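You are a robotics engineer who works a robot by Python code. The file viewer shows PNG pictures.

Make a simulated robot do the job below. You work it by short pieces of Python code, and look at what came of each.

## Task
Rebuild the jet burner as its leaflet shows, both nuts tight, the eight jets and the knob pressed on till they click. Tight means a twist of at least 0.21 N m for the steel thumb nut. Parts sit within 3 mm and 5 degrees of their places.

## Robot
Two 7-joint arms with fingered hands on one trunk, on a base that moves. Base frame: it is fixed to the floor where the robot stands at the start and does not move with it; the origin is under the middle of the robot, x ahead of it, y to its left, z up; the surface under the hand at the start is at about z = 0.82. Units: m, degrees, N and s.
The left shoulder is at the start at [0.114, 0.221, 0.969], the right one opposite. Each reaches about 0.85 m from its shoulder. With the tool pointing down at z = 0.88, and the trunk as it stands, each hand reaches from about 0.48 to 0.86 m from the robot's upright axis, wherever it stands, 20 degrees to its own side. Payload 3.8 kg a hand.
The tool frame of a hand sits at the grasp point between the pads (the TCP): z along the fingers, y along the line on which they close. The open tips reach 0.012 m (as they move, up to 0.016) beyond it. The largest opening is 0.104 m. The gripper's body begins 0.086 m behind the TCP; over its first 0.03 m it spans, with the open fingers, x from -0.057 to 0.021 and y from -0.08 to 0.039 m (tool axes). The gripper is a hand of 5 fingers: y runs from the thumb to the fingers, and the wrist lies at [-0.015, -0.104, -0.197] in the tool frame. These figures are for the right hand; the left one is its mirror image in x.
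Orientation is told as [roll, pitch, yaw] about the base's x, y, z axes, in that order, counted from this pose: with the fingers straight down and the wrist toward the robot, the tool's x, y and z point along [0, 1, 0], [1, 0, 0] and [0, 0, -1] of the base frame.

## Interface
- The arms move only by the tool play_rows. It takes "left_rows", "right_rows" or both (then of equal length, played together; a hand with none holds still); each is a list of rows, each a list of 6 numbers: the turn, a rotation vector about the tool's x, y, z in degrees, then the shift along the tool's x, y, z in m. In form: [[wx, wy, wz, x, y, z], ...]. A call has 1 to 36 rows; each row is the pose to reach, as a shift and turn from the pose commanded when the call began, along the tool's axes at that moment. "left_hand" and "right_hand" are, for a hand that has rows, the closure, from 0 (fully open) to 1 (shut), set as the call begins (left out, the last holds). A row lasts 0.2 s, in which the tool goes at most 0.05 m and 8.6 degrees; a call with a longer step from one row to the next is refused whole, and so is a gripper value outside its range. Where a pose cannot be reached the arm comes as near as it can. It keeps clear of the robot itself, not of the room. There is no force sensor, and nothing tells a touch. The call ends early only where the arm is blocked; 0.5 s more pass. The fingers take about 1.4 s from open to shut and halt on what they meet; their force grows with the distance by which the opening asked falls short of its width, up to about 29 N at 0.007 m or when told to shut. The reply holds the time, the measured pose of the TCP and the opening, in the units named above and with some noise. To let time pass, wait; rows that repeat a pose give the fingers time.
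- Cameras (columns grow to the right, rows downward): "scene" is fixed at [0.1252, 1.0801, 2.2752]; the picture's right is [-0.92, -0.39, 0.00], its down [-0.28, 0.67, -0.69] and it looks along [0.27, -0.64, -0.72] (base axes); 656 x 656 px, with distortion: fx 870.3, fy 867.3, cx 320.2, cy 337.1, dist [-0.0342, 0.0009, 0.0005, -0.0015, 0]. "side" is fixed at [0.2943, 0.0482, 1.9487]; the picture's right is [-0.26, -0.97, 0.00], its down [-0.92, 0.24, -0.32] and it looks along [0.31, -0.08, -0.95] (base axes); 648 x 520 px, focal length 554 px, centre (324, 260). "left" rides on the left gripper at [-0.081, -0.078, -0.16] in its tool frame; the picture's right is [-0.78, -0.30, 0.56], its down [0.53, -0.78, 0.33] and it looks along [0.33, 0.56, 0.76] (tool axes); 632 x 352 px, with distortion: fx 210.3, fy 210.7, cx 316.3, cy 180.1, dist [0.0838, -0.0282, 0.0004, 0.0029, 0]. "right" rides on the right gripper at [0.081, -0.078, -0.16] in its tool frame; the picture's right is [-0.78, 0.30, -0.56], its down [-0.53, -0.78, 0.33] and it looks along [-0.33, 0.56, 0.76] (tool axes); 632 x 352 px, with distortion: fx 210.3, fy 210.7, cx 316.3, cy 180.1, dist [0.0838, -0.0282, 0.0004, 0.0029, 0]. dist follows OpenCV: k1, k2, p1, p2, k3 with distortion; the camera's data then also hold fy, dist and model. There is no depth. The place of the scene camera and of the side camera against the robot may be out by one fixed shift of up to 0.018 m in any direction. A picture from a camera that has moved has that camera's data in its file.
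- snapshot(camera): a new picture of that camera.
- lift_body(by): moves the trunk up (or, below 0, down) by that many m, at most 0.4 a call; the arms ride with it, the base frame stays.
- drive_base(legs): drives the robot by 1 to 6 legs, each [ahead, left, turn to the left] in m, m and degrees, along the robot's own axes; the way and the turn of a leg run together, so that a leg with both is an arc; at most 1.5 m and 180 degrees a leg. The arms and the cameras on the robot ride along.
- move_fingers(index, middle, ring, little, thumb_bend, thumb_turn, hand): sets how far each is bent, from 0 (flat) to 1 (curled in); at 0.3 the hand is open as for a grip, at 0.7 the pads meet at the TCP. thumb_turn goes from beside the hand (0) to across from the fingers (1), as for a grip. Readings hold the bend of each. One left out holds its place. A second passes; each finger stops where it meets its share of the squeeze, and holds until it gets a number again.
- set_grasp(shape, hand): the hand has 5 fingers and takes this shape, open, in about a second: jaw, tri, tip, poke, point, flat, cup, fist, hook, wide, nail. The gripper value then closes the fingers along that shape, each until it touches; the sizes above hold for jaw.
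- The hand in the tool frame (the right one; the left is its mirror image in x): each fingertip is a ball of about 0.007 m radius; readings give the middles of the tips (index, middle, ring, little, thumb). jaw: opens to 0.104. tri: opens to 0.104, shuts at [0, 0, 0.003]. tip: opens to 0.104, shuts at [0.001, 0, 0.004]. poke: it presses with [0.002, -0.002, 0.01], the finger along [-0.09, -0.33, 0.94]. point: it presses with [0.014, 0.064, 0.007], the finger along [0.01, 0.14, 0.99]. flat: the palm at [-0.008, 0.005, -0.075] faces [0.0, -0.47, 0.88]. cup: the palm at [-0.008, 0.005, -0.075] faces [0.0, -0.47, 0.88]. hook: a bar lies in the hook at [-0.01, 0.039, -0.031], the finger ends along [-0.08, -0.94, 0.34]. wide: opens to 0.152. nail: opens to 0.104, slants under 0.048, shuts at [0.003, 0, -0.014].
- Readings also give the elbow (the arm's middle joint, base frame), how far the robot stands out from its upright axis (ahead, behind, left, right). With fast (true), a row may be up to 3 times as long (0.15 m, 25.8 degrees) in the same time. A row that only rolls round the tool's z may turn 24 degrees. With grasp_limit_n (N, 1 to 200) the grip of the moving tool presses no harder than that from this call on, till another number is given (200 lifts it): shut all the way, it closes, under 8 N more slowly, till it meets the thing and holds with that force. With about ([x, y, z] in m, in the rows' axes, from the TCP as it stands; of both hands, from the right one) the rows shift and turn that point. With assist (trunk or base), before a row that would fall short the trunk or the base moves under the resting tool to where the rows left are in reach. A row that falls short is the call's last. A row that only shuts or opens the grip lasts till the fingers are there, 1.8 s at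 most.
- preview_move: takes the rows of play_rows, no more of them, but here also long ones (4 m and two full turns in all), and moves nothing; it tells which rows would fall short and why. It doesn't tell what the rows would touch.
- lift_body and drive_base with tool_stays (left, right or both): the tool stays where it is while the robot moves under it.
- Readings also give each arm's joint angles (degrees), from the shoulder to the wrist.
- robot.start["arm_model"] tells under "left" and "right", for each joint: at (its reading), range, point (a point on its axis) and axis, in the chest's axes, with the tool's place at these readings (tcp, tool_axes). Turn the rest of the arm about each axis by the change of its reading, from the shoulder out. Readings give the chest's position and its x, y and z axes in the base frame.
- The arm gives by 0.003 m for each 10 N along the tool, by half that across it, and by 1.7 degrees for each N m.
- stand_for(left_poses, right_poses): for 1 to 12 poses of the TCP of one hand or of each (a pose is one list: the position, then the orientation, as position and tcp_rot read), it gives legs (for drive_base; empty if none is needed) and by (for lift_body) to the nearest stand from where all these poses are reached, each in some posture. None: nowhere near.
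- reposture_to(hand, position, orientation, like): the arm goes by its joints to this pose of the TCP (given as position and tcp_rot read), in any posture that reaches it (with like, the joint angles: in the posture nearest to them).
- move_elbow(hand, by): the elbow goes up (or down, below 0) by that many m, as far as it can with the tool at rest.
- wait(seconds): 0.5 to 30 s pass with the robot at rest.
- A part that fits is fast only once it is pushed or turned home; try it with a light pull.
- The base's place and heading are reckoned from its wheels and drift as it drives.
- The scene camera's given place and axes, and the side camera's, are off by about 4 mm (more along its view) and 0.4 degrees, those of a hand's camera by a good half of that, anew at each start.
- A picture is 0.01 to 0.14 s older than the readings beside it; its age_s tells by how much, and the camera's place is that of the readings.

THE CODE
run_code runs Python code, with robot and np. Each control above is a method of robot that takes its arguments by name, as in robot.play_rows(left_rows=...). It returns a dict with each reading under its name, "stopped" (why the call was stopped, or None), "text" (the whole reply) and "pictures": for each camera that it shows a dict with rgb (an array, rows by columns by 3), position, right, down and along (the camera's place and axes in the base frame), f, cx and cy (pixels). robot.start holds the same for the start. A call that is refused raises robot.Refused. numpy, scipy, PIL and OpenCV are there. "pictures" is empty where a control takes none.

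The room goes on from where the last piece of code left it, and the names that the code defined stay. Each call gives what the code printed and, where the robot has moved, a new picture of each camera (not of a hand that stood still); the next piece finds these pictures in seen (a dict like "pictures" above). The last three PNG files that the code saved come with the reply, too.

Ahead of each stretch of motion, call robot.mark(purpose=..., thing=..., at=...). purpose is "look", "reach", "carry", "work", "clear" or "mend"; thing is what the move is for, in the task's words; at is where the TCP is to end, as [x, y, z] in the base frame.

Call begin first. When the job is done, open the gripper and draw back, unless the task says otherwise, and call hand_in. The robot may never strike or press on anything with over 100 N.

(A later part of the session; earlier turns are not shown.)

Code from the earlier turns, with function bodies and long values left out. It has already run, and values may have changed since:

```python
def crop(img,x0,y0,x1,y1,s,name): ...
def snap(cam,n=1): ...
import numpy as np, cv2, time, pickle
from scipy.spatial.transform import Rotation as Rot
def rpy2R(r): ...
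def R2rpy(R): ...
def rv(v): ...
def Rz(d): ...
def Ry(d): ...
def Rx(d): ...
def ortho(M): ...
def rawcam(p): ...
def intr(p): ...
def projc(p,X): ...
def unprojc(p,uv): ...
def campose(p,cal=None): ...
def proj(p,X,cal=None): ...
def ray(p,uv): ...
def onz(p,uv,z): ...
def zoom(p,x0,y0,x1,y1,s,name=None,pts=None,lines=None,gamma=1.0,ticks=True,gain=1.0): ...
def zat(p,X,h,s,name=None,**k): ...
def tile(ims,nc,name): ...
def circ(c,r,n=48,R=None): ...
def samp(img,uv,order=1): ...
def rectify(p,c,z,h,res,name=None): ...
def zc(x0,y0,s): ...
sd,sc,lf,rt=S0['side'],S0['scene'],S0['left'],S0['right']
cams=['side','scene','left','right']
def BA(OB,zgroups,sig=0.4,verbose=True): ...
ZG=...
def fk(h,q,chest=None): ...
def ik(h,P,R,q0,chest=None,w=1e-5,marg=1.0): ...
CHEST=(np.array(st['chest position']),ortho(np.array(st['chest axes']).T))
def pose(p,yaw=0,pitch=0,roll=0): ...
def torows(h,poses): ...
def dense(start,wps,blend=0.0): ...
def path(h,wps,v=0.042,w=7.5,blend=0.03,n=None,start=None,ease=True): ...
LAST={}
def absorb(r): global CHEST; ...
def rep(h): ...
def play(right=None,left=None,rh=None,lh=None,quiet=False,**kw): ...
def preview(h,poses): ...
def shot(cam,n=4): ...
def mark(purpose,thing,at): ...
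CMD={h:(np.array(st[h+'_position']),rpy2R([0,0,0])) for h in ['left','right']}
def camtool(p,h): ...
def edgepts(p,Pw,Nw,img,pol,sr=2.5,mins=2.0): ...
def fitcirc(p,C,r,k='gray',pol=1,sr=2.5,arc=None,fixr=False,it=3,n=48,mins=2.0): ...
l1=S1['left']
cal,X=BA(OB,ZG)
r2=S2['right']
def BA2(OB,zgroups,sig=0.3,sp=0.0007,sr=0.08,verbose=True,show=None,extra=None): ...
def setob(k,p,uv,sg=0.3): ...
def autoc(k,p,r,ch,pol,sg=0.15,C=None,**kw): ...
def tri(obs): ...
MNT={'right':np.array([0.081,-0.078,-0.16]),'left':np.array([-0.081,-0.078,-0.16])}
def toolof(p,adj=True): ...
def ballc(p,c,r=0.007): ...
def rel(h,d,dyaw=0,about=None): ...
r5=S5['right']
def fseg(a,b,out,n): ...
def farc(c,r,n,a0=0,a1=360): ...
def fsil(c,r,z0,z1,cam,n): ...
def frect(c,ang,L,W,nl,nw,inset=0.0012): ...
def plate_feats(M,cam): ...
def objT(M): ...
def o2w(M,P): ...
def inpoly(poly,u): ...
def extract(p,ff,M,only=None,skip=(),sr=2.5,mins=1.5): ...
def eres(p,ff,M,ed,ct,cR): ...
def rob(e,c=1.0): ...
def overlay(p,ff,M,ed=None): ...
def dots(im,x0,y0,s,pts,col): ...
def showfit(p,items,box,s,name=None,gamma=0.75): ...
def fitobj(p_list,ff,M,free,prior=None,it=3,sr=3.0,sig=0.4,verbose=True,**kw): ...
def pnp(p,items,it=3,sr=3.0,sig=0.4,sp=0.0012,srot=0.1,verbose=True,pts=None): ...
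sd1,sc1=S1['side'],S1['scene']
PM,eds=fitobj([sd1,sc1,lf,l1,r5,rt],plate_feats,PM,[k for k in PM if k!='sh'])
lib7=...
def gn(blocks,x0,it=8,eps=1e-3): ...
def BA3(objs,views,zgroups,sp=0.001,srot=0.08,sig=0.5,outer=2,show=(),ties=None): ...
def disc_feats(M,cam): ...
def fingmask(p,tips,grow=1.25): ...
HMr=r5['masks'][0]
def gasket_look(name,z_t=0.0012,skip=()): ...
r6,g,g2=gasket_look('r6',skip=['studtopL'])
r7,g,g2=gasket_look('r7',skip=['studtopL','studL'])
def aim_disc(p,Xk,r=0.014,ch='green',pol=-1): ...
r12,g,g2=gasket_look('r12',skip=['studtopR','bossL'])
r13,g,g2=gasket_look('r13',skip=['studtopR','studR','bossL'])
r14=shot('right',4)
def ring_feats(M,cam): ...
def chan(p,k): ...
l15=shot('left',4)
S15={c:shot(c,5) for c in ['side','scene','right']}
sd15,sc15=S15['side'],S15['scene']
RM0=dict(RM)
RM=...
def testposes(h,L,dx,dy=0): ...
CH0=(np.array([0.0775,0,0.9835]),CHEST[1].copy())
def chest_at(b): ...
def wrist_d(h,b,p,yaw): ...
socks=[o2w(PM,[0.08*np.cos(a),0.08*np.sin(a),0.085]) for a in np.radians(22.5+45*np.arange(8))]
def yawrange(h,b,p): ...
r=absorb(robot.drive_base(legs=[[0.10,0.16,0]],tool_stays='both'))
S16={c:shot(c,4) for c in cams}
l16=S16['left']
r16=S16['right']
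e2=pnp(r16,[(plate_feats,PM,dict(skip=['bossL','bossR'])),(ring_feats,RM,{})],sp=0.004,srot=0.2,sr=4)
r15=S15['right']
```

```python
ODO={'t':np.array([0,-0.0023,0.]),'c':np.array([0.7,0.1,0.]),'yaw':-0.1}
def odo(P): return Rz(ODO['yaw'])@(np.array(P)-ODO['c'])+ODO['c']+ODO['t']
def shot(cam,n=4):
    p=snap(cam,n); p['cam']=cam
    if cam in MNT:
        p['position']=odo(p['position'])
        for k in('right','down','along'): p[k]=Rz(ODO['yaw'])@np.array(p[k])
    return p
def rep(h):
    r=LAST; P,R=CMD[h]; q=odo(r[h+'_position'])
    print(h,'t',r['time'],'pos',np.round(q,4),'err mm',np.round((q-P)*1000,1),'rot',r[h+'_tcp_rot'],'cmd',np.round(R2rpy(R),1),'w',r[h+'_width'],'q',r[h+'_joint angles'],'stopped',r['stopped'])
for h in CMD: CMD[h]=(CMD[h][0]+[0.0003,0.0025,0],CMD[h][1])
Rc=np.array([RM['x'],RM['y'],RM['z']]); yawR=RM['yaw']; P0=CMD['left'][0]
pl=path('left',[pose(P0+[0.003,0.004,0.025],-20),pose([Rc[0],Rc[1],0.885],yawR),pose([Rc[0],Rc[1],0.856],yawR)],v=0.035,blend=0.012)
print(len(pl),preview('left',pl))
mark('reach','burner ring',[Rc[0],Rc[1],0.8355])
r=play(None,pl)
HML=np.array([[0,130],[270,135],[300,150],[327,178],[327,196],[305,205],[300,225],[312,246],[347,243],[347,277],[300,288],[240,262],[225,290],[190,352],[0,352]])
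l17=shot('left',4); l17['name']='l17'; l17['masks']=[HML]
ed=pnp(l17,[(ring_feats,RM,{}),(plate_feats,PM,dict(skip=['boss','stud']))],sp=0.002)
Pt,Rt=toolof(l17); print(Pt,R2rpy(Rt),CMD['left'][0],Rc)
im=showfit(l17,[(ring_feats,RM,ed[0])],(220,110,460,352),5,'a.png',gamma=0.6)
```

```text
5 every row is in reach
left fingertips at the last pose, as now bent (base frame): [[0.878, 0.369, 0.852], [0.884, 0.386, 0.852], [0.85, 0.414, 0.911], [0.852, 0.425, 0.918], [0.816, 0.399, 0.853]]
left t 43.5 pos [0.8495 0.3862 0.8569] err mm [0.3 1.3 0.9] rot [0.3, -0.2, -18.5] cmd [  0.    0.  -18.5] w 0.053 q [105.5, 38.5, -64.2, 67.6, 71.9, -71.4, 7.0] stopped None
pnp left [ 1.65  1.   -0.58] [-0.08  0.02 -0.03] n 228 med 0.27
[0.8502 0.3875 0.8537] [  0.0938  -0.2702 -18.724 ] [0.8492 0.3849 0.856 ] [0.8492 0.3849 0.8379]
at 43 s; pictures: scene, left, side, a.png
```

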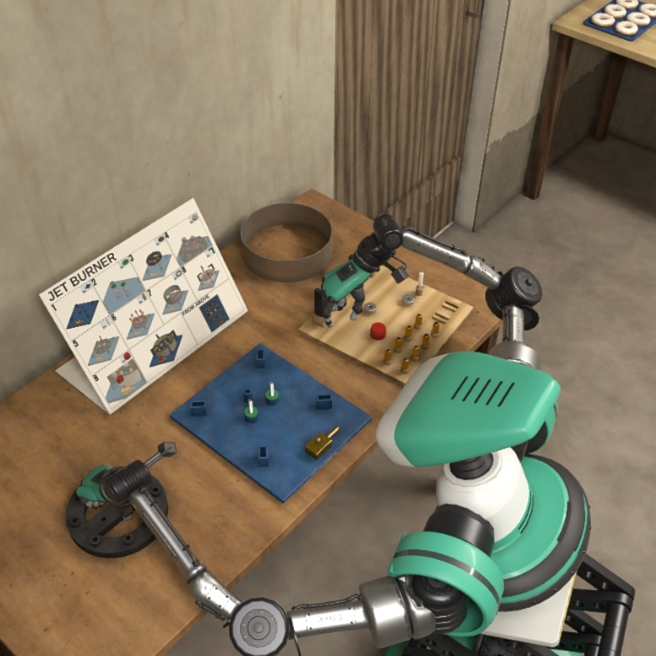

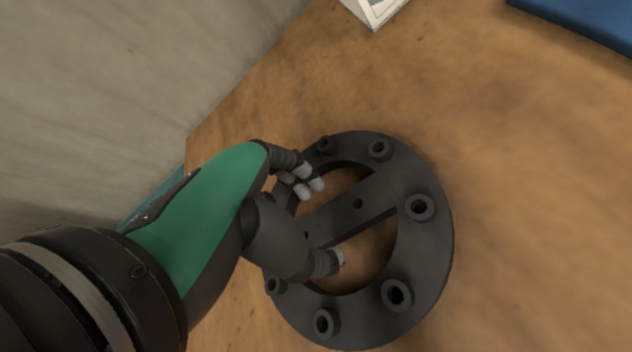

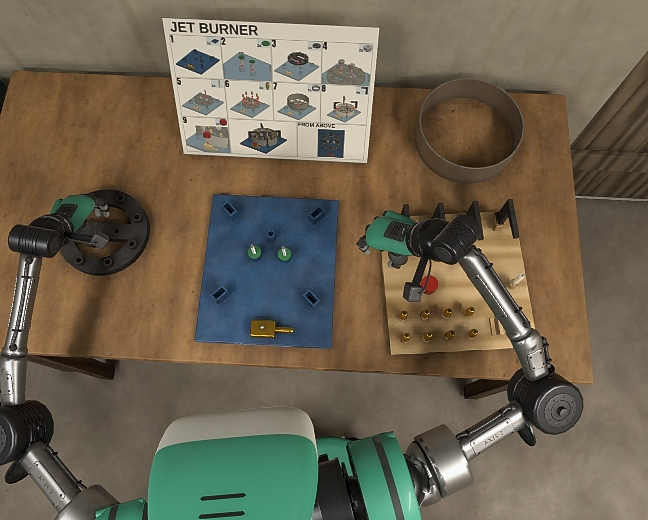

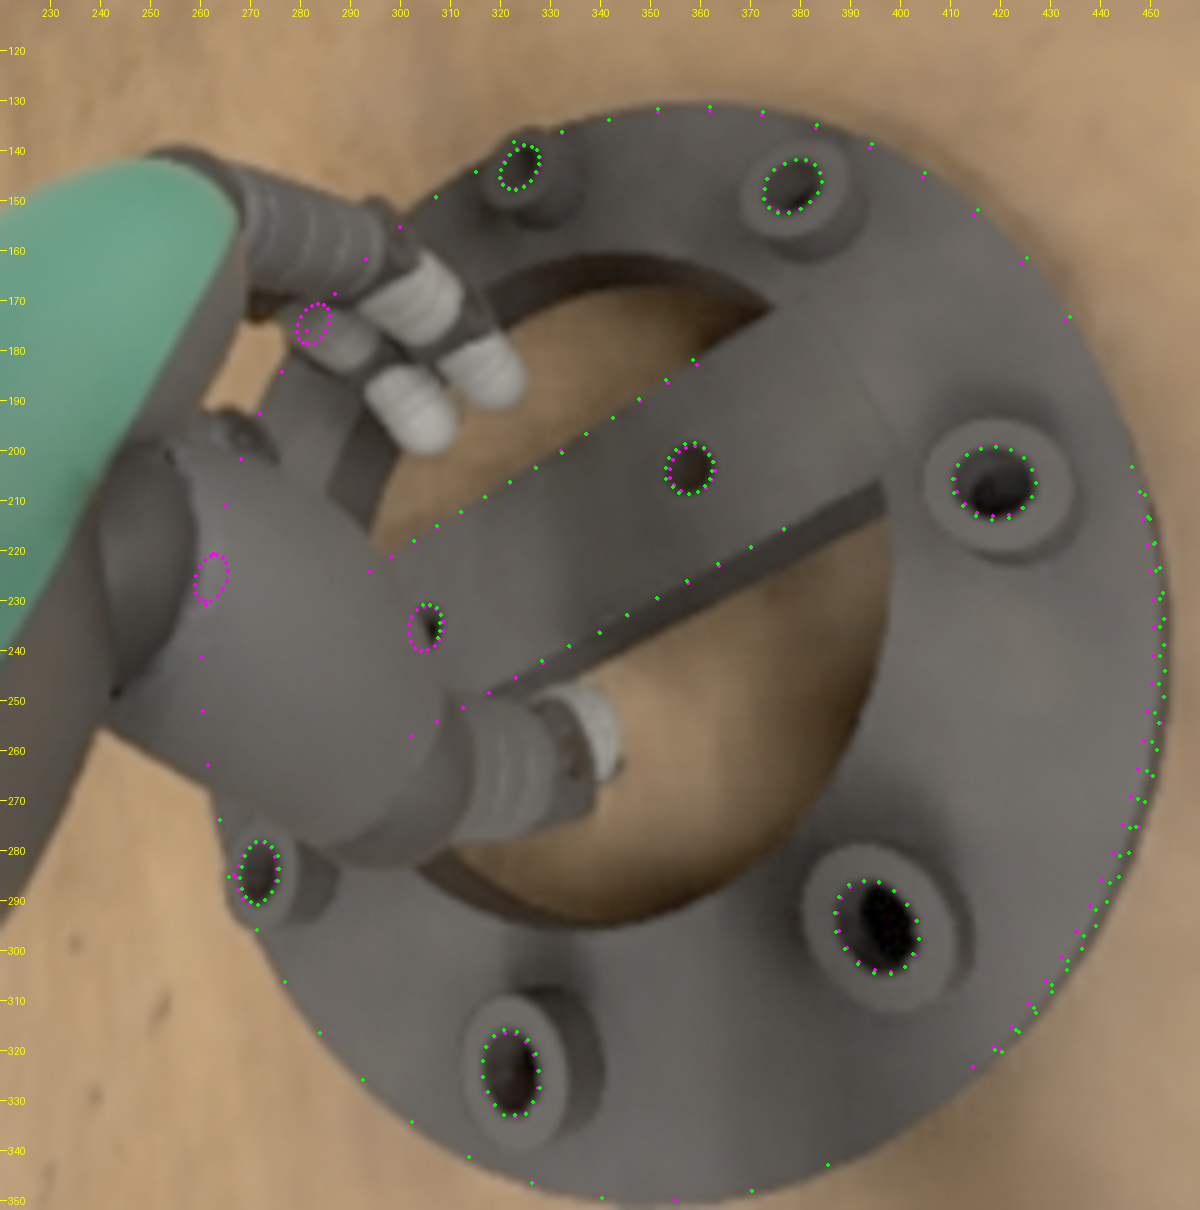

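```python
src=lib7.replace("ff,M,free=objs[n_]; m=dict(M); m.update({k:x[i]*us(k) for k,i in zip(free,io[n_])}); return m",
 "ff,M,free=objs[n_]; m=dict(M); m.update({k:x[i]*us(k) for k,i in zip(free,io[n_])})\n            if ties and n_ in ties: m.update({k:x[i]*us(k) for k,i in zip(objs[ties[n_]][2],io[ties[n_]]) if k not in('x','y','z','yaw','rx','ry')})\n            return m")
src=src.replace("B.append((f,cidx(p)+io[n_],1.0))","B.append((f,cidx(p)+io[n_]+(io[ties[n_]] if ties and n_ in ties else []),1.0))")
exec(src); open('lib7.py','w').write(src)
RM['rx']=RM['ry']=0
for p in (l16,r16): 
    p['position']=odo(p['position'])
    for k in('right','down','along'): p[k]=Rz(ODO['yaw'])@np.array(p[k])
    p['adj']=p['adj']-np.array([*ODO['t'],0,0,np.radians(ODO['yaw'])])
objs={'plate':(plate_feats,PM,[k for k in PM if k!='sh']),'ring':(ring_feats,RM,[k for k in RM if k not in('rx','ry')]),'ring0':(ring_feats,RM0,['x','y','z','yaw'])}
nb=dict(skip=['bossL','bossR']); nbs=dict(skip=['bossL','bossR','stud'])
views=[(p,'plate',{}) for p in [sd1,sc1,lf,l1,r5,rt]]+[(r2,'plate',dict(only=['e_right','e_near','slotnr']))]+[(p,'plate',nb) for p in (r15,r16,sd15,sc15)]+[(p,'plate',nbs) for p in (r6,r7,r12,r13,r14,l15,l16,l17)]
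views+=[(p,'ring0',{}) for p in (sd,sc,l1,r5,r6,r7,r12)]+[(p,'ring',{}) for p in (sd15,sc15,l15,l16,l17,r15,r16)]
t0=time.time(); EDS=BA3(objs,views,ZG,sp=0.0012,srot=0.1,ties={'ring0':'ring'},show=['G1','N1','N2','J1','J8','V','K']); print(time.time()-t0)
Pt,Rt=toolof(l17); print(Pt,R2rpy(Rt),CMD['left'][0])
im=showfit(l17,[(ring_feats,RM,EDS[(id(l17),'ring')])],(220,110,460,352),5,'a.png',gamma=0.6)
```

```text
cost 958 shift [  0.3075 -12.3637   6.1994]
side [ 1.4 -2.   2.7] [ 0.25 -0.06  0.02] sd [2.4 2.4 3.6]
scene [ 1.2  0.6 -5.5] [-0.07 -0.21 -0.06] sd [2.4 2.5 3.8]
left [ 0.6  0.8 -0.7] [ 0.09  0.08 -0.16] sd [1.2 1.  1.5]
right [ 0.5 -1.5  2. ] [ 0.01 -0.06 -0.02] sd [1.1 0.9 1.5]
 pic r0 [ 0.32 -0.03  0.  ] [-0.06  0.01  0.02]
 pic r1 [-0.81  0.32 -0.43] [0.09 0.01 0.06]
 pic r2 [ 0.23  0.34 -0.39] [-0.11  0.05 -0.14]
 pic l0 [-0.17 -0.18 -0.67] [ 0.01 -0.05 -0.04]
 pic l1 [-0.22 -0.1  -0.77] [-0.04 -0.05  0.05]
 pic r5 [ 0.14 -1.06 -0.44] [-0.1   0.04  0.  ]
 pic r15 [-0.81  0.56 -0.23] [ 0.09 -0.02  0.06]
 pic r16 [-0.76 -0.27  0.24] [-0.01 -0.03 -0.09]
 pic r6 [ 0.29 -1.15  0.6 ] [-0.09  0.02  0.08]
 pic r7 [ 1.24 -0.28  0.14] [-0.02 -0.09  0.06]
 pic r12 [-0.2   0.2   0.03] [ 0.02  0.01 -0.05]
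 pic r13 [0.38 1.28 0.26] [ 0.09 -0.01 -0.01]
 pic r14 [0.37 0.24 0.31] [ 0.07 -0.04  0.02]
 pic l15 [-0.32 -0.16  0.13] [-0.01  0.07  0.03]
 pic l16 [-0.29 -0.35  0.55] [0.05 0.03 0.02]
 pic l17 [0.6  0.84 0.58] [-0.05 -0.   -0.05]
plate {'x': 0.7003, 'y': 0.0469, 'z': 0.8306, 'yaw': -17.8595, 'xf': 0.1396, 'xn': 0.1895, 'hw': 0.1395, 'th': 0.0088, 'sy': 0.032, 'bh': 0.0179, 'br': 0.0134, 'sr': 0.0044, 'ix': 0.0412, 'ih': 0.0291, 'ir': 0.005, 'qr': 0.1332, 'qh': 0.0309, 'ql': 0.0252, 'qw': 0.0111}
ring {'x': 0.8484, 'y': 0.3848, 'z': 0.8391, 'yaw': -18.5946, 'ro': 0.096, 't': 0.0163, 'sy': 0.0319, 'hr': 0.0045, 'jr': 0.08, 'jh': 0.0131, 'jhr': 0.0051, 'bw': 0.0178}
ring0 {'x': 0.8016, 'y': 0.3232, 'z': 0.8383, 'yaw': -20.2554}
G1 [ 0.4335 -0.3655  0.8427]
N1 [ 0.5947 -0.3228  0.847 ]
N2 [ 0.5223 -0.3848  0.847 ]
J1 [ 0.501  -0.185   0.8714]
J8 [ 0.4299 -0.3084  0.8714]
V [0.5473 0.096  0.8673]
K [ 0.5504 -0.2573  0.8547]
22.575814723968506
[0.8493 0.3874 0.855 ] [  0.1347  -0.2781 -18.744 ] [0.8492 0.3849 0.856 ]
at 43 s; pictures: a.png
```

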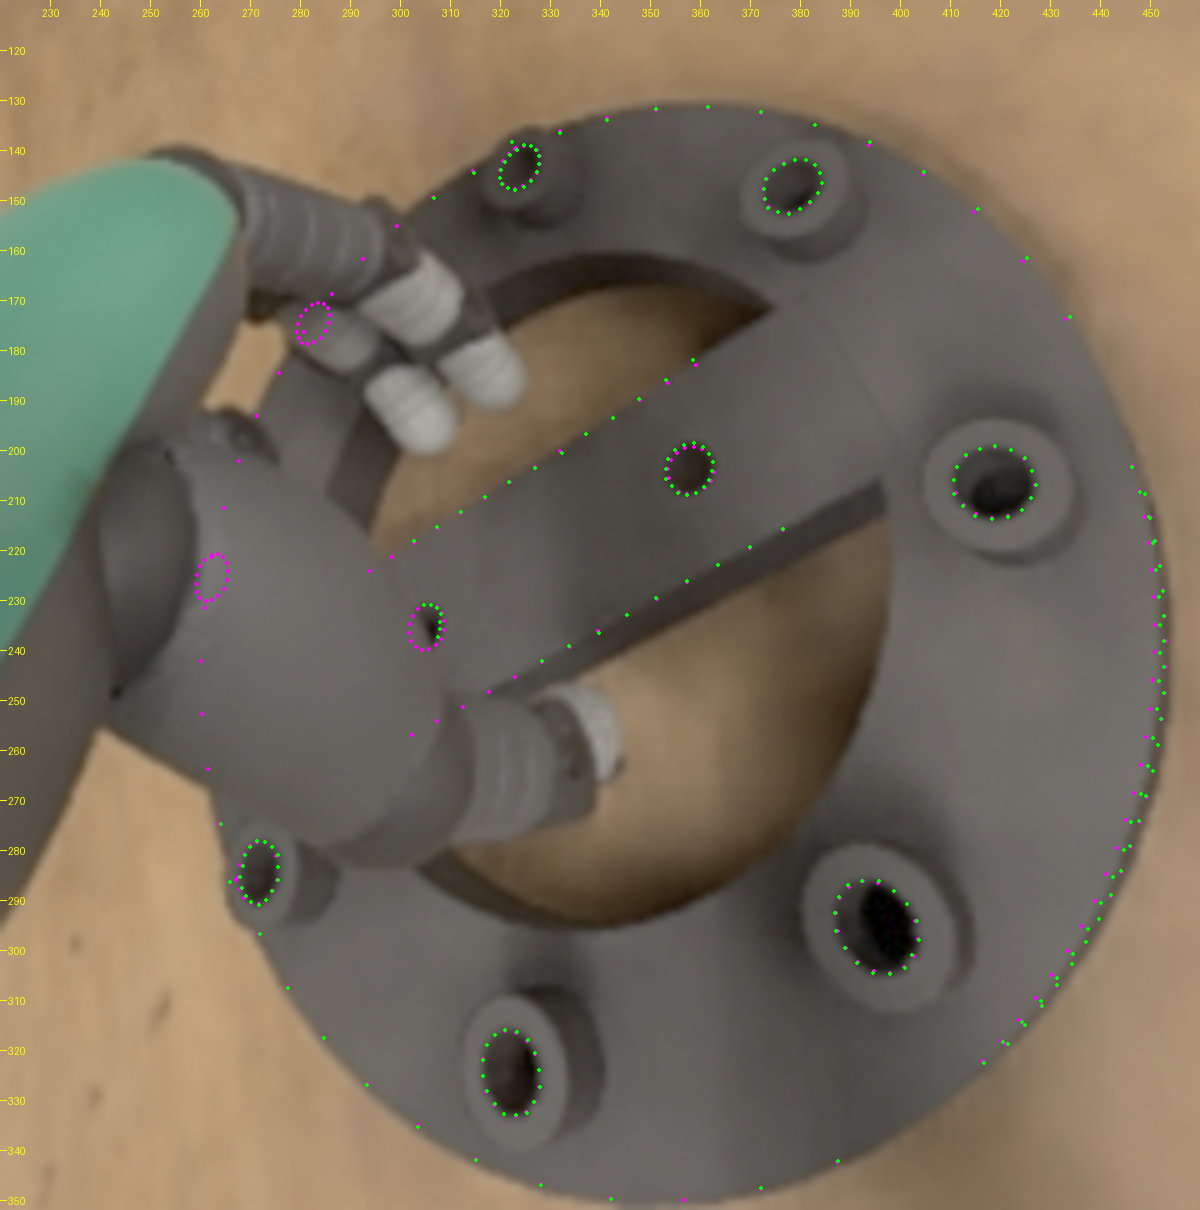

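```python
d=np.array([-0.0005,-0.0013,0])
r=play(None,[rel('left',d+[0,0,z]) for z in(-0.006,-0.014,-0.019)])
r=play(None,[CMD['left']],lh=1.0,grasp_limit_n=200); print(LAST['left_fingertips'],LAST['left_bend'])
HML2=np.array([[0,130],[270,135],[300,150],[324,185],[324,204],[305,213],[298,222],[312,236],[343,234],[343,270],[300,282],[240,262],[225,290],[190,352],[0,352]])
l18=shot('left',4); l18['name']='l18'; l18['masks']=[HML2]
ed=pnp(l18,[(plate_feats,PM,dict(skip=['boss','stud']))],sp=0.001)
RMh,eds=fitobj([l18],ring_feats,RM,['x','y','z','yaw','rx','ry'],skip=['otop','onear'])
Pt,Rt=toolof(l18); print(Pt,R2rpy(Rt),CMD['left'][0]); print('in tool',Rt.T@(objT(RMh)[0]-Pt))
im=showfit(l18,[(ring_feats,RMh,eds[0])],(220,100,470,352),5,'a.png',gamma=0.6)
```

```text
left t 44.4 pos [0.8492 0.3844 0.8358] err mm [ 0.5  0.8 -1.2] rot [0.3, -0.2, -18.5] cmd [  0.    0.  -18.5] w 0.053 q [103.4, 39.0, -64.3, 68.9, 71.0, -69.6, 7.7] stopped None
left t 46.1 pos [0.8493 0.384  0.8356] err mm [ 0.6  0.4 -1.4] rot [0.3, -0.2, -18.5] cmd [  0.    0.  -18.5] w 0.0273 q [103.4, 39.0, -64.3, 68.9, 71.0, -69.6, 7.7] stopped None
[[-0.009, 0.0232, 0.0045], [0.0098, 0.0229, 0.004], [0.0253, -0.0067, -0.0603], [0.0353, -0.0081, -0.0656], [0.0002, -0.022, 0.0029]] [0.58, 0.58, 0.98, 0.99, 0.59, 1.0]
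pnp left [-0.04 -0.12  0.1 ] [-0.01 -0.   -0.  ] n 10 med 0.02
{'x': (0.8481, 0.0001), 'y': (0.3837, 0.0001), 'z': (0.8376, 0.0001), 'yaw': (-18.5243, 0.0443), 'rx': (-0.2116, 0.0874), 'ry': (0.1911, 0.0944)} n 151 med 0.19
[0.8486 0.3841 0.834 ] [  0.0781  -0.2176 -18.6727] [0.8487 0.3836 0.837 ]
in tool [-0.0005 -0.0004 -0.0036]
at 46 s; pictures: scene, left, side, a.png
```

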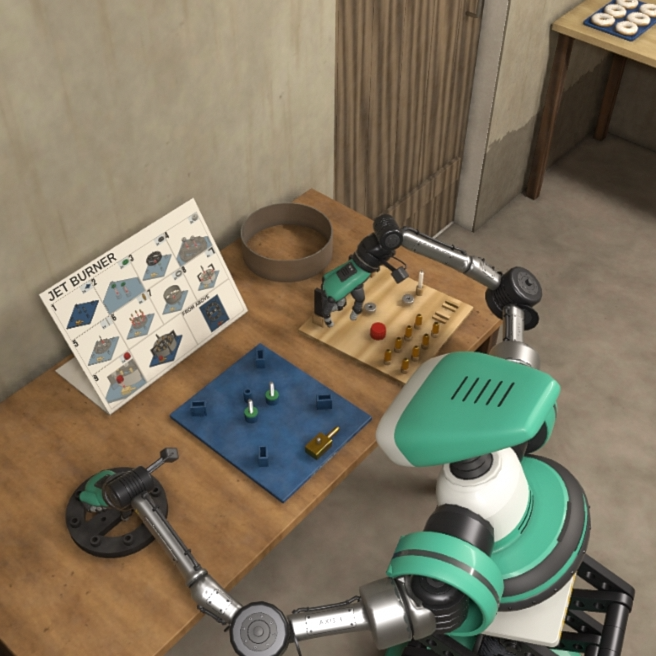

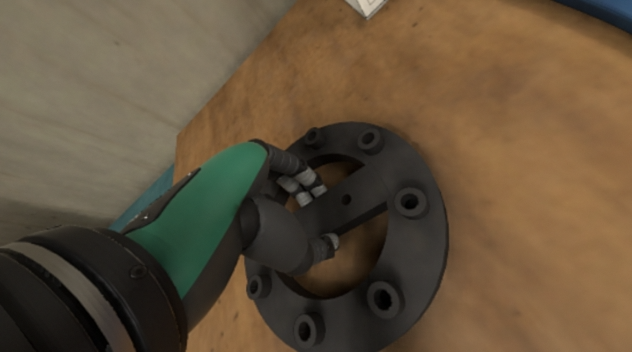

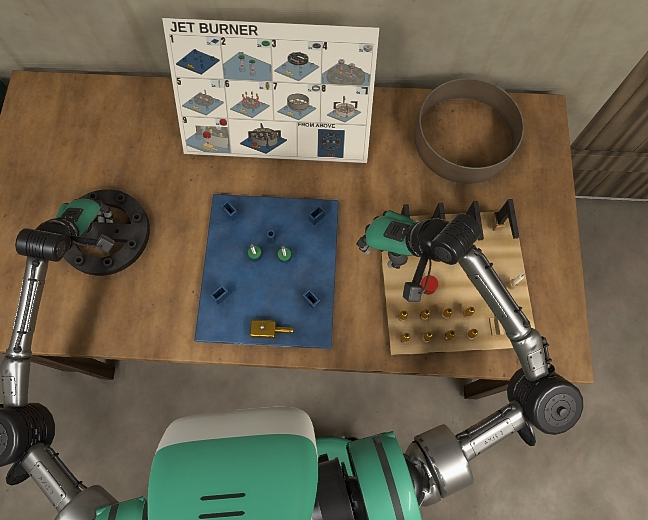

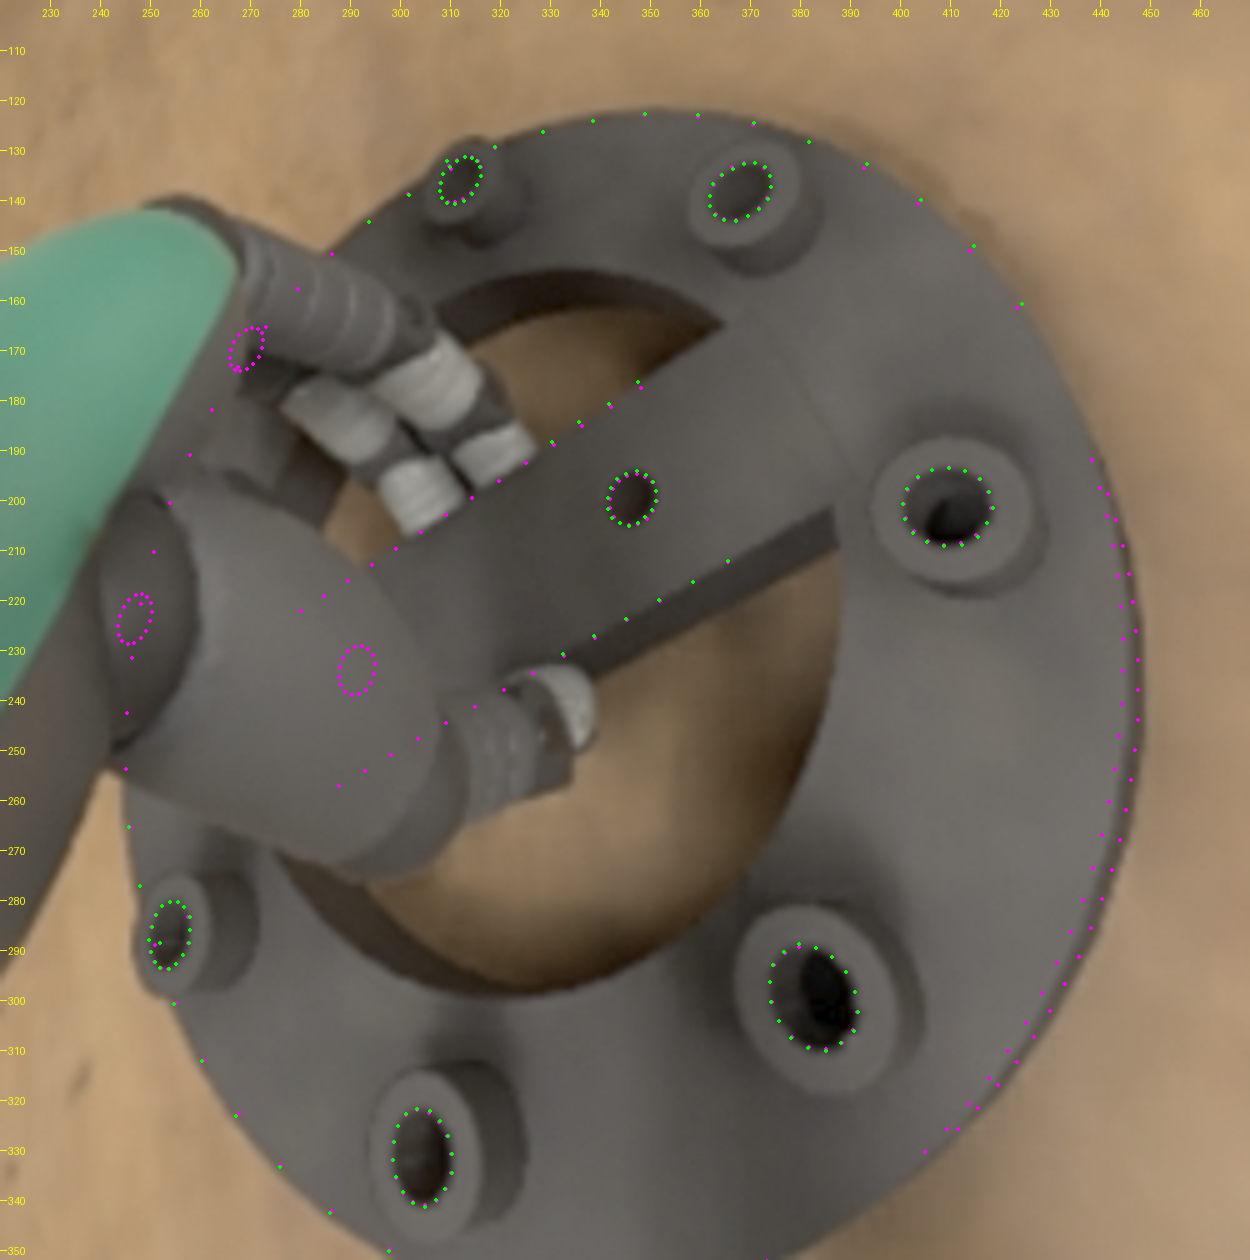

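```python
mark('carry','burner ring',[PM['x'],PM['y'],0.867])
def inhand(p,ff,Mt,free,**kw):
    """Mt: the part's pose as (t,R) in the tool frame plus dims; returns the refit pose in world and tool frames"""
    Pt,Rt=toolof(p); t=Pt+Rt@Mt['t_']; R=Rt@Mt['R_']; e=Rot.from_matrix(R).as_euler('xyz',degrees=True)
    M=dict(Mt,x=t[0],y=t[1],z=t[2],rx=e[0],ry=e[1],yaw=e[2])
    M,eds=fitobj([p],ff,M,free,**kw); t,R=objT(M); M['t_']=Rt.T@(t-Pt); M['R_']=Rt.T@R
    return M,eds
t,R=objT(RMh); RMh['t_']=Rt.T@(t-Pt); RMh['R_']=Rt.T@R
r=play(None,[rel('left',[0,0,z]) for z in(0.004,0.012,0.024,0.036)]); print(LAST['left_fingertips'])
l19=shot('left',4); l19['masks']=[HML2]; l19['name']='l19'
RMh2,eds=inhand(l19,ring_feats,RMh,['x','y','z','yaw','rx','ry'],skip=['otop','onear'],sr=5,it=5); print(RMh['t_'],RMh2['t_'])
im=showfit(l19,[(ring_feats,RMh2,eds[0])],(220,100,470,352),4,'a.png',gamma=0.6)
```

```text
left t 48.1 pos [0.8497 0.3848 0.8737] err mm [1.  1.2 0.7] rot [0.2, -0.1, -18.5] cmd [  0.    0.  -18.5] w 0.0248 q [107.9, 37.9, -64.7, 66.5, 72.9, -72.9, 6.8] stopped None
[[-0.0094, 0.0217, 0.0042], [0.0091, 0.0217, 0.0041], [0.0247, -0.0043, -0.0661], [0.0372, -0.0049, -0.0716], [0.0002, -0.022, 0.0029]]
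{'x': (0.85, 0.0001), 'y': (0.3852, 0.0001), 'z': (0.8759, 0.0001), 'yaw': (-18.7313, 0.0444), 'rx': (-0.9869, 0.0888), 'ry': (-0.1361, 0.1019)} n 147 med 0.18
[-0.0005 -0.0004 -0.0036] [-0.0003 -0.0008 -0.0024]
at 48 s; pictures: scene, left, side, a.png
```

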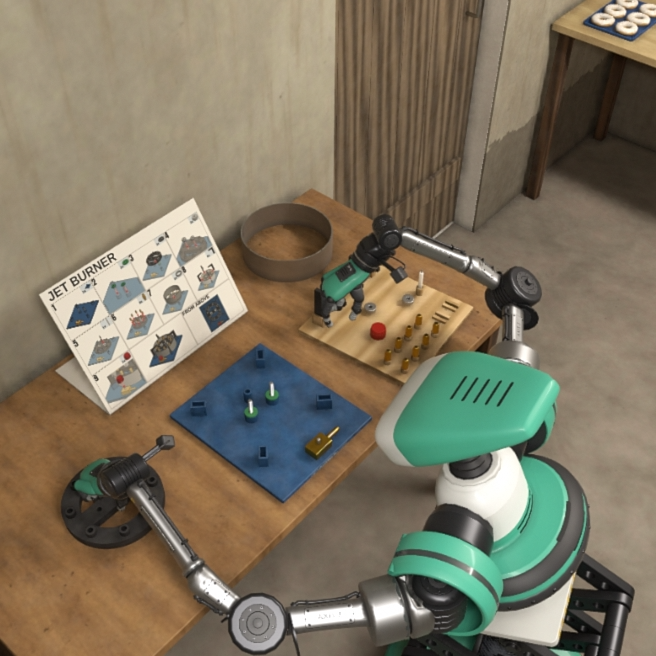

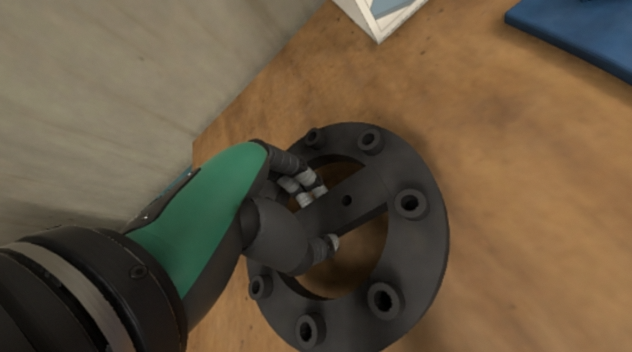

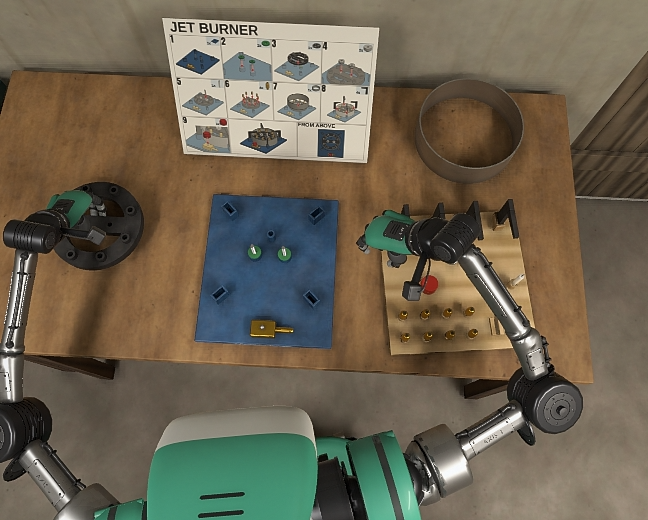

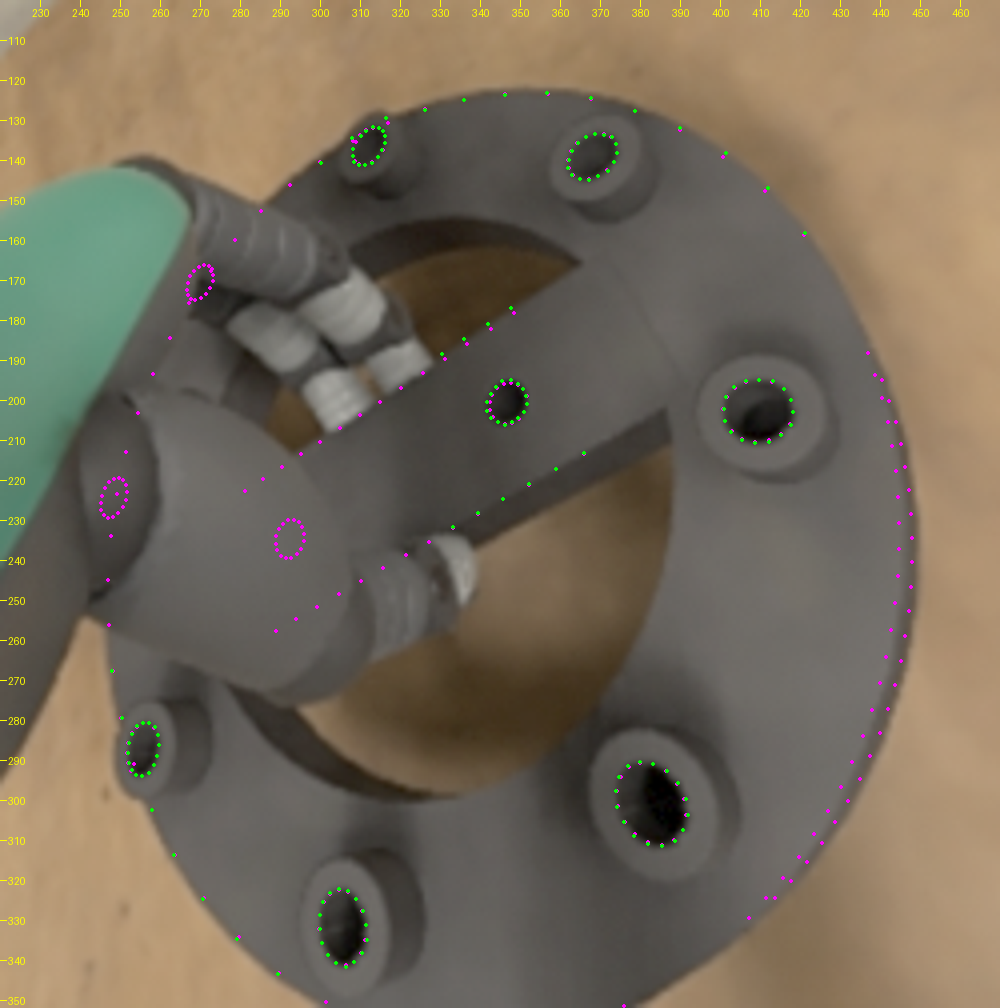

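```python
def tool_for(Mt,t,R):
    Rt=R@Mt['R_'].T; return (np.array(t)-Rt@Mt['t_'],Rt)
Tp=np.array([PM['x'],PM['y'],0]); Rp=Rz(PM['yaw']); P0,R0c=CMD['left']
w1=tool_for(RMh2,Tp+[0,0,0.935],Rp); w2=tool_for(RMh2,Tp+[0,0,0.915],Rp)
pl=path('left',[(P0+[-0.01,-0.02,0.06],R0c),w1,w2],v=0.036,blend=0.02)
print(len(pl),preview('left',pl))
r=play(None,pl); print(LAST['left_fingertips'])
def ring_look():
    l=shot('left',4); l['masks']=[HML2]; rr=shot('right',4); rr['masks']=[HMr]; s=shot('scene',4)
    Pt,Rt=toolof(l); t=Pt+Rt@RMh2['t_']
    def rmask(p):
        P=np.vstack([circ(t+[0,0,0.014],0.099),circ(t-[0,0,0.017],0.099)]); return cv2.convexHull(proj(p,P).astype(np.float32))[:,0]
    q=dict(l); q['masks']=[HML2,rmask(l)]; e1=pnp(q,[(plate_feats,PM,dict(skip=['boss','stud','ign']))],sp=0.0012); l['adj']=q['adj']
    q=dict(rr); q['masks']=[HMr,rmask(rr)]; e2=pnp(q,[(plate_feats,PM,dict(skip=['boss','stud','ign']))],sp=0.0012); rr['adj']=q['adj']
    M,eds=inhand(l,ring_feats,RMh2,['x','y','z','yaw','rx','ry'],skip=['otop','onear'],sr=4,it=4)
    M2,eds2=fitobj([l,rr,s],ring_feats,M,['x','y','z','yaw','rx','ry'],only=['sock','hole'])
    for m in (M,M2):
        print([np.round((o2w(m,[0,sy*0.032,-0.016])-o2w(PM,[0,sy*0.032,0.062]))*1e3,1) for sy in(1,-1)],'dyaw',round(m['yaw']-PM['yaw'],2))
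    print('tool',toolof(l)[0],'cmd',CMD['left'][0],'t_',M['t_'])
    showfit(l,[(ring_feats,M2,eds2[0]),(plate_feats,PM,e1[0])],(220,60,632,352),3.5,'a.png',gamma=0.6)
    showfit(rr,[(ring_feats,M2,eds2[1]),(plate_feats,PM,e2[0])],(190,0,400,190),6,'b.png',gamma=0.6)
    return l,M,M2
l20,M1,M2=ring_look()
```

```text
14 every row is in reach
left fingertips at the last pose, as now bent (base frame): [[0.72, 0.035, 0.907], [0.725, 0.052, 0.908], [0.705, 0.074, 0.978], [0.707, 0.085, 0.983], [0.68, 0.057, 0.908]]
left t 51.7 pos [0.702  0.0471 0.913 ] err mm [0.8 0.1 0.4] rot [1.0, 0.0, -18.0] cmd [  1.1  -0.  -17.8] w 0.0247 q [116.6, 6.6, -72.7, 82.4, 61.3, -88.0, 53.8] stopped None
[[-0.0094, 0.0217, 0.0042], [0.0091, 0.0217, 0.0041], [0.0247, -0.0043, -0.0661], [0.0372, -0.0049, -0.0716], [0.0002, -0.022, 0.0029]]
pnp left [-0.95 -0.03  0.09] [ 0.01 -0.06 -0.06] n 64 med 0.1
pnp right [-0.07 -0.42 -0.88] [-0.02  0.03  0.03] n 98 med 0.1
{'x': (0.701, 0.0001), 'y': (0.0485, 0.0001), 'z': (0.9133, 0.0001), 'yaw': (-18.1969, 0.0442), 'rx': (-0.8311, 0.087), 'ry': (-0.0627, 0.0966)} n 149 med 0.18
{'x': (0.701, 0.0001), 'y': (0.0485, 0.0001), 'z': (0.9137, 0.0001), 'yaw': (-18.2281, 0.0415), 'rx': (-0.6044, 0.0787), 'ry': (-0.256, 0.0773)} n 392 med 0.19
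[array([0.9, 1.4, 4.2]), array([0.5, 1.5, 5.1])] dyaw -0.34
[array([0.9, 1.4, 4.8]), array([0.5, 1.5, 5.4])] dyaw -0.37
tool [0.702  0.0486 0.9112] cmd [0.7012 0.047  0.9126] t_ [-0.0004 -0.0008 -0.0021]
at 52 s; pictures: scene, left, side, a.png, b.png
```

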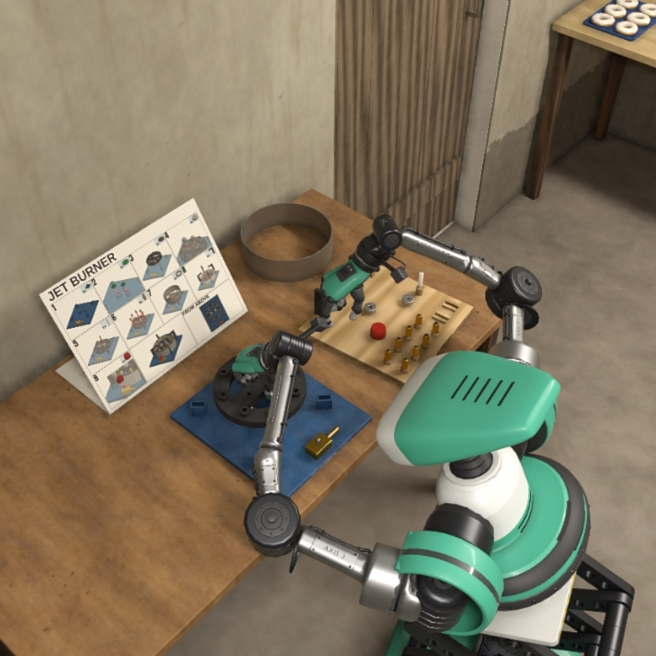

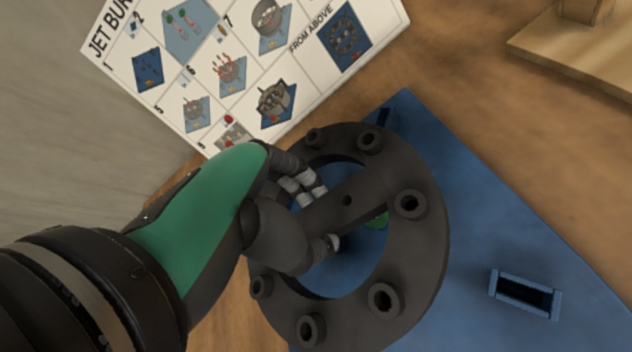

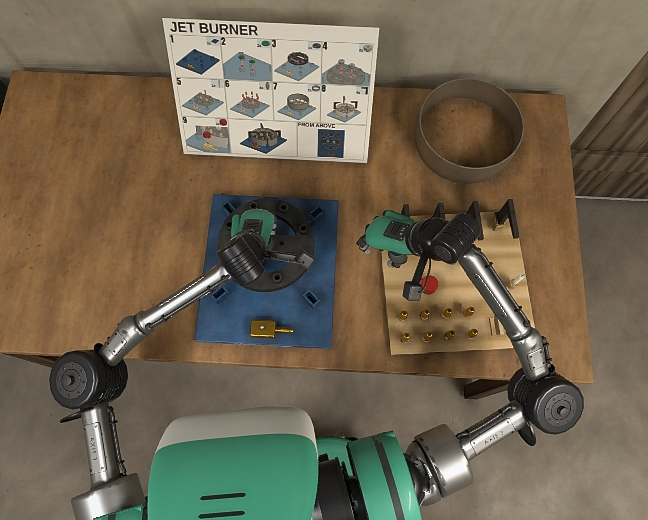

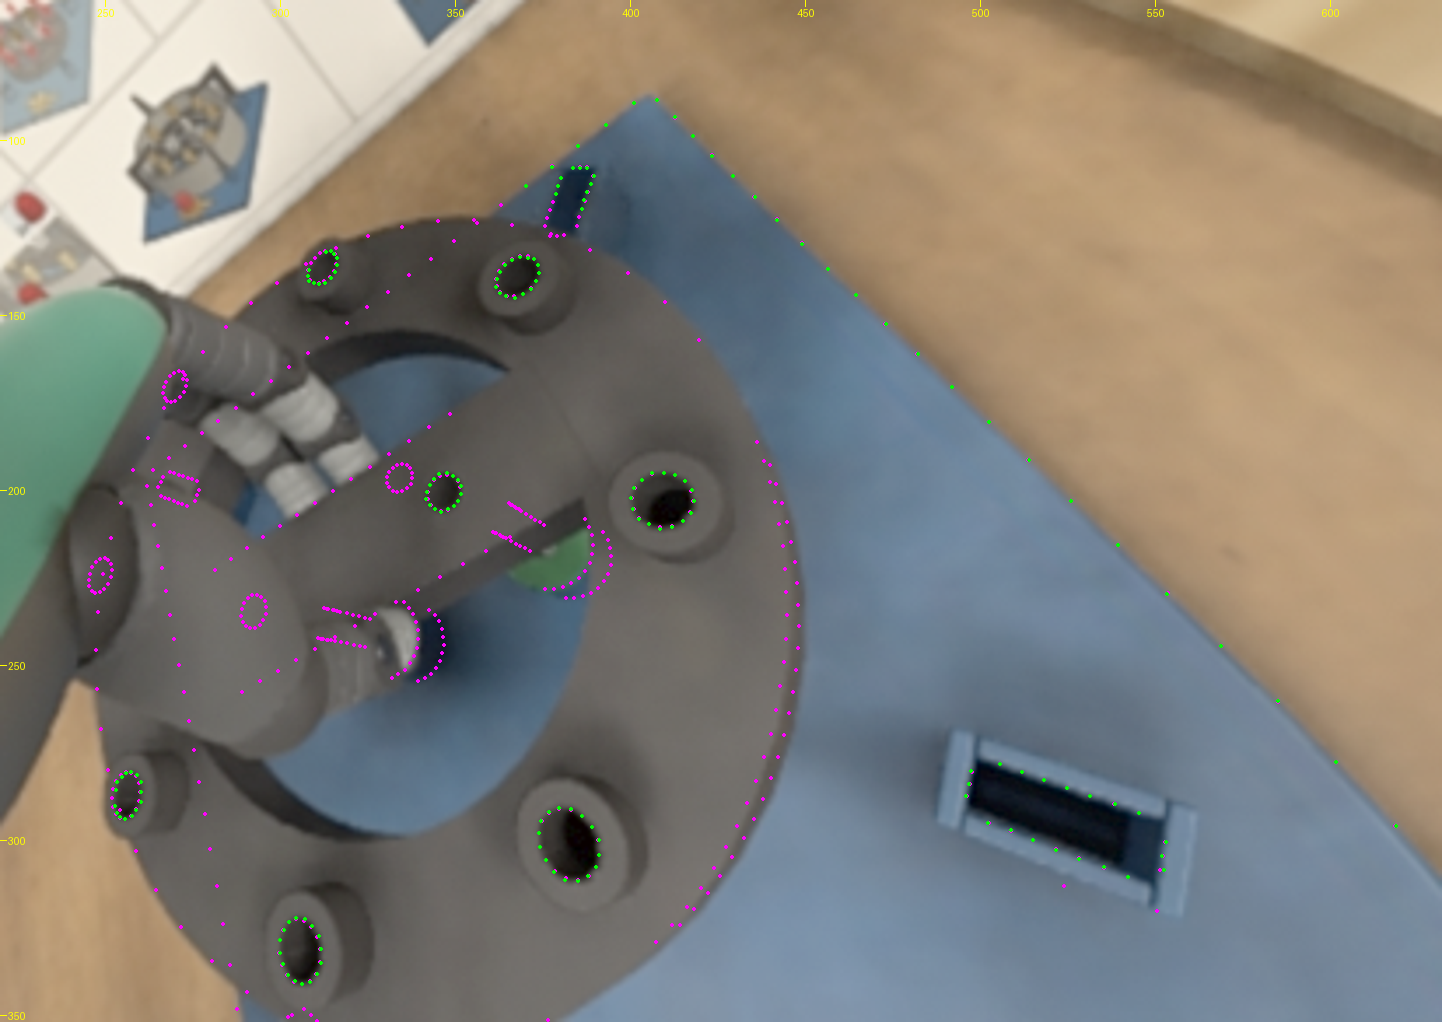

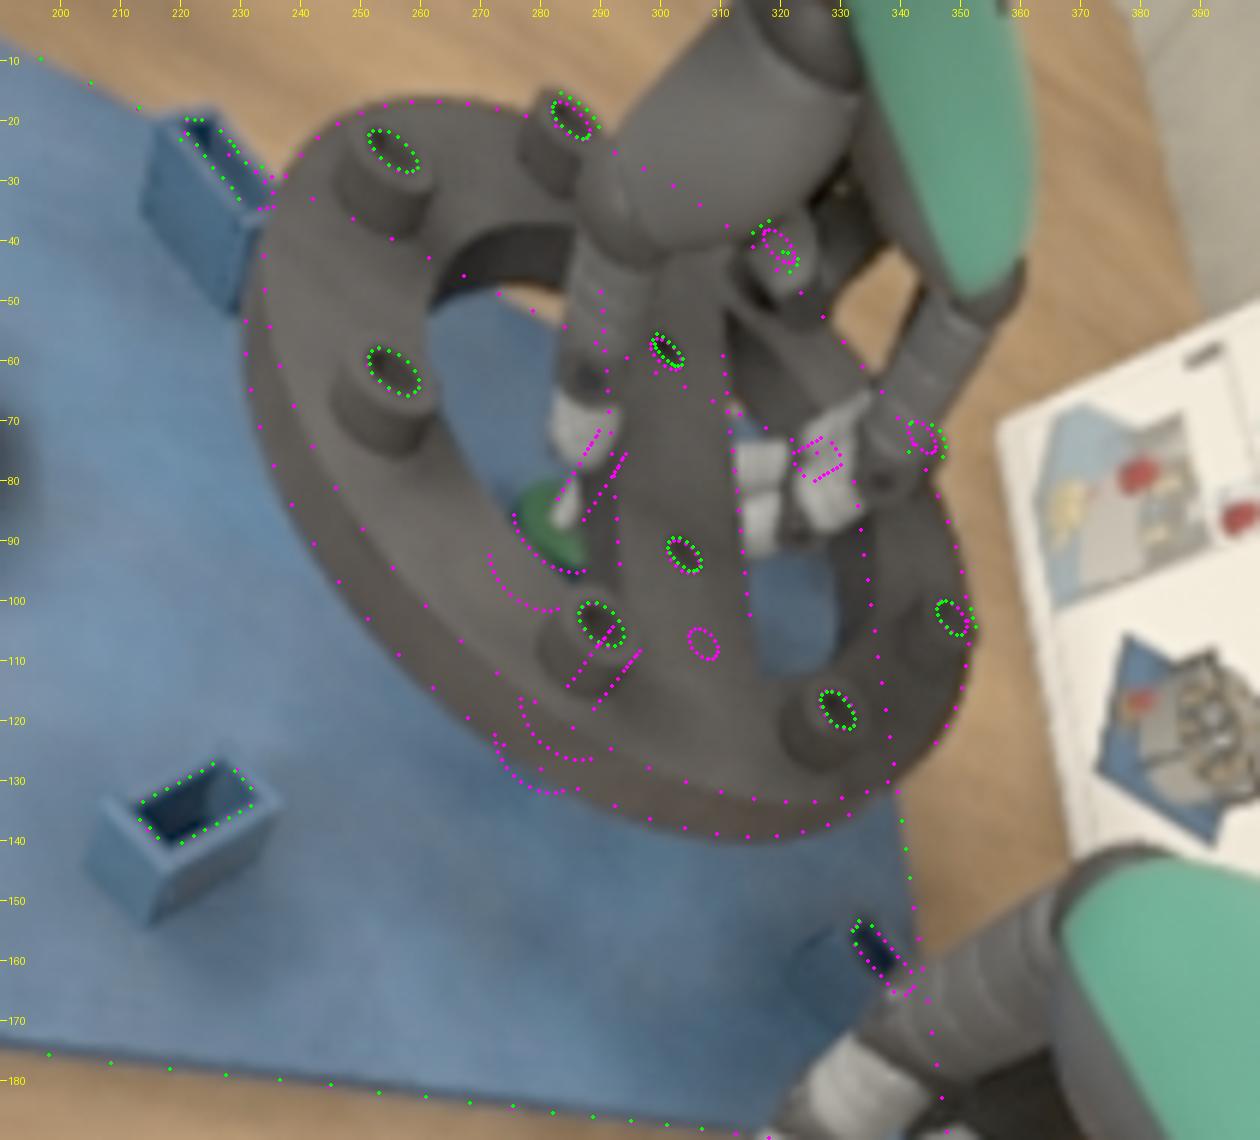

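```python
def correct(h,M,t_goal,R_goal,gain=1.0):
    """commanded pose that takes a held part from its measured pose M to the goal"""
    t,R=objT(M); dR=rv(gain*Rot.from_matrix(R_goal@R.T).as_rotvec()); P,Rc=CMD[h]; Pt=t+(P-t)
    return (P+gain*(np.array(t_goal)-t)+(dR-np.eye(3))@(-Rc@M['t_']),dR@Rc)
Mm=dict(M1); 
for k in('x','y','z','yaw','rx','ry'): Mm[k]=(M1[k]+M2[k])/2
c0=correct('left',Mm,[PM['x'],PM['y'],Mm['z']],Rp)
print(c0[0]-CMD['left'][0],R2rpy(c0[1]))
r=play(None,[(c0[0]+[0,0,z],c0[1]) for z in(-0.001,-0.003,-0.0055,-0.008,-0.010)])
l21,M1,M2=ring_look()
```

```text
[-0.0007 -0.0016  0.    ] [  1.8098   0.1146 -17.462 ]
left t 53.1 pos [0.6999 0.0479 0.9021] err mm [-0.6  2.5 -0.5] rot [2.0, 0.1, -17.3] cmd [  1.8   0.1 -17.5] w 0.0247 q [116.0, 6.1, -73.8, 82.6, 60.1, -88.3, 54.9] stopped None
pnp left [-0.6  -0.52 -0.5 ] [ 0.02 -0.05  0.02] n 67 med 0.1
pnp right [-0.23 -0.59 -0.63] [-0.02  0.02  0.03] n 98 med 0.1
{'x': (0.7003, 0.0001), 'y': (0.0474, 0.0001), 'z': (0.9019, 0.0001), 'yaw': (-17.4226, 0.0437), 'rx': (-0.0091, 0.0876), 'ry': (-0.0519, 0.0946)} n 150 med 0.18
{'x': (0.7004, 0.0001), 'y': (0.0474, 0.0001), 'z': (0.9025, 0.0001), 'yaw': (-17.4431, 0.0436), 'rx': (0.321, 0.0906), 'ry': (-0.2164, 0.0854)} n 400 med 0.26
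[array([-0.2,  0.6, -6.7]), array([ 0.2,  0.4, -6.7])] dyaw 0.44
[array([-0.1,  0.6, -5.9]), array([ 0.4,  0.5, -6.3])] dyaw 0.42
tool [0.7012 0.0476 0.8998] cmd [0.7005 0.0454 0.9026] t_ [-0.0004 -0.0009 -0.0021]
at 53 s; pictures: scene, left, side, a.png, b.png
```

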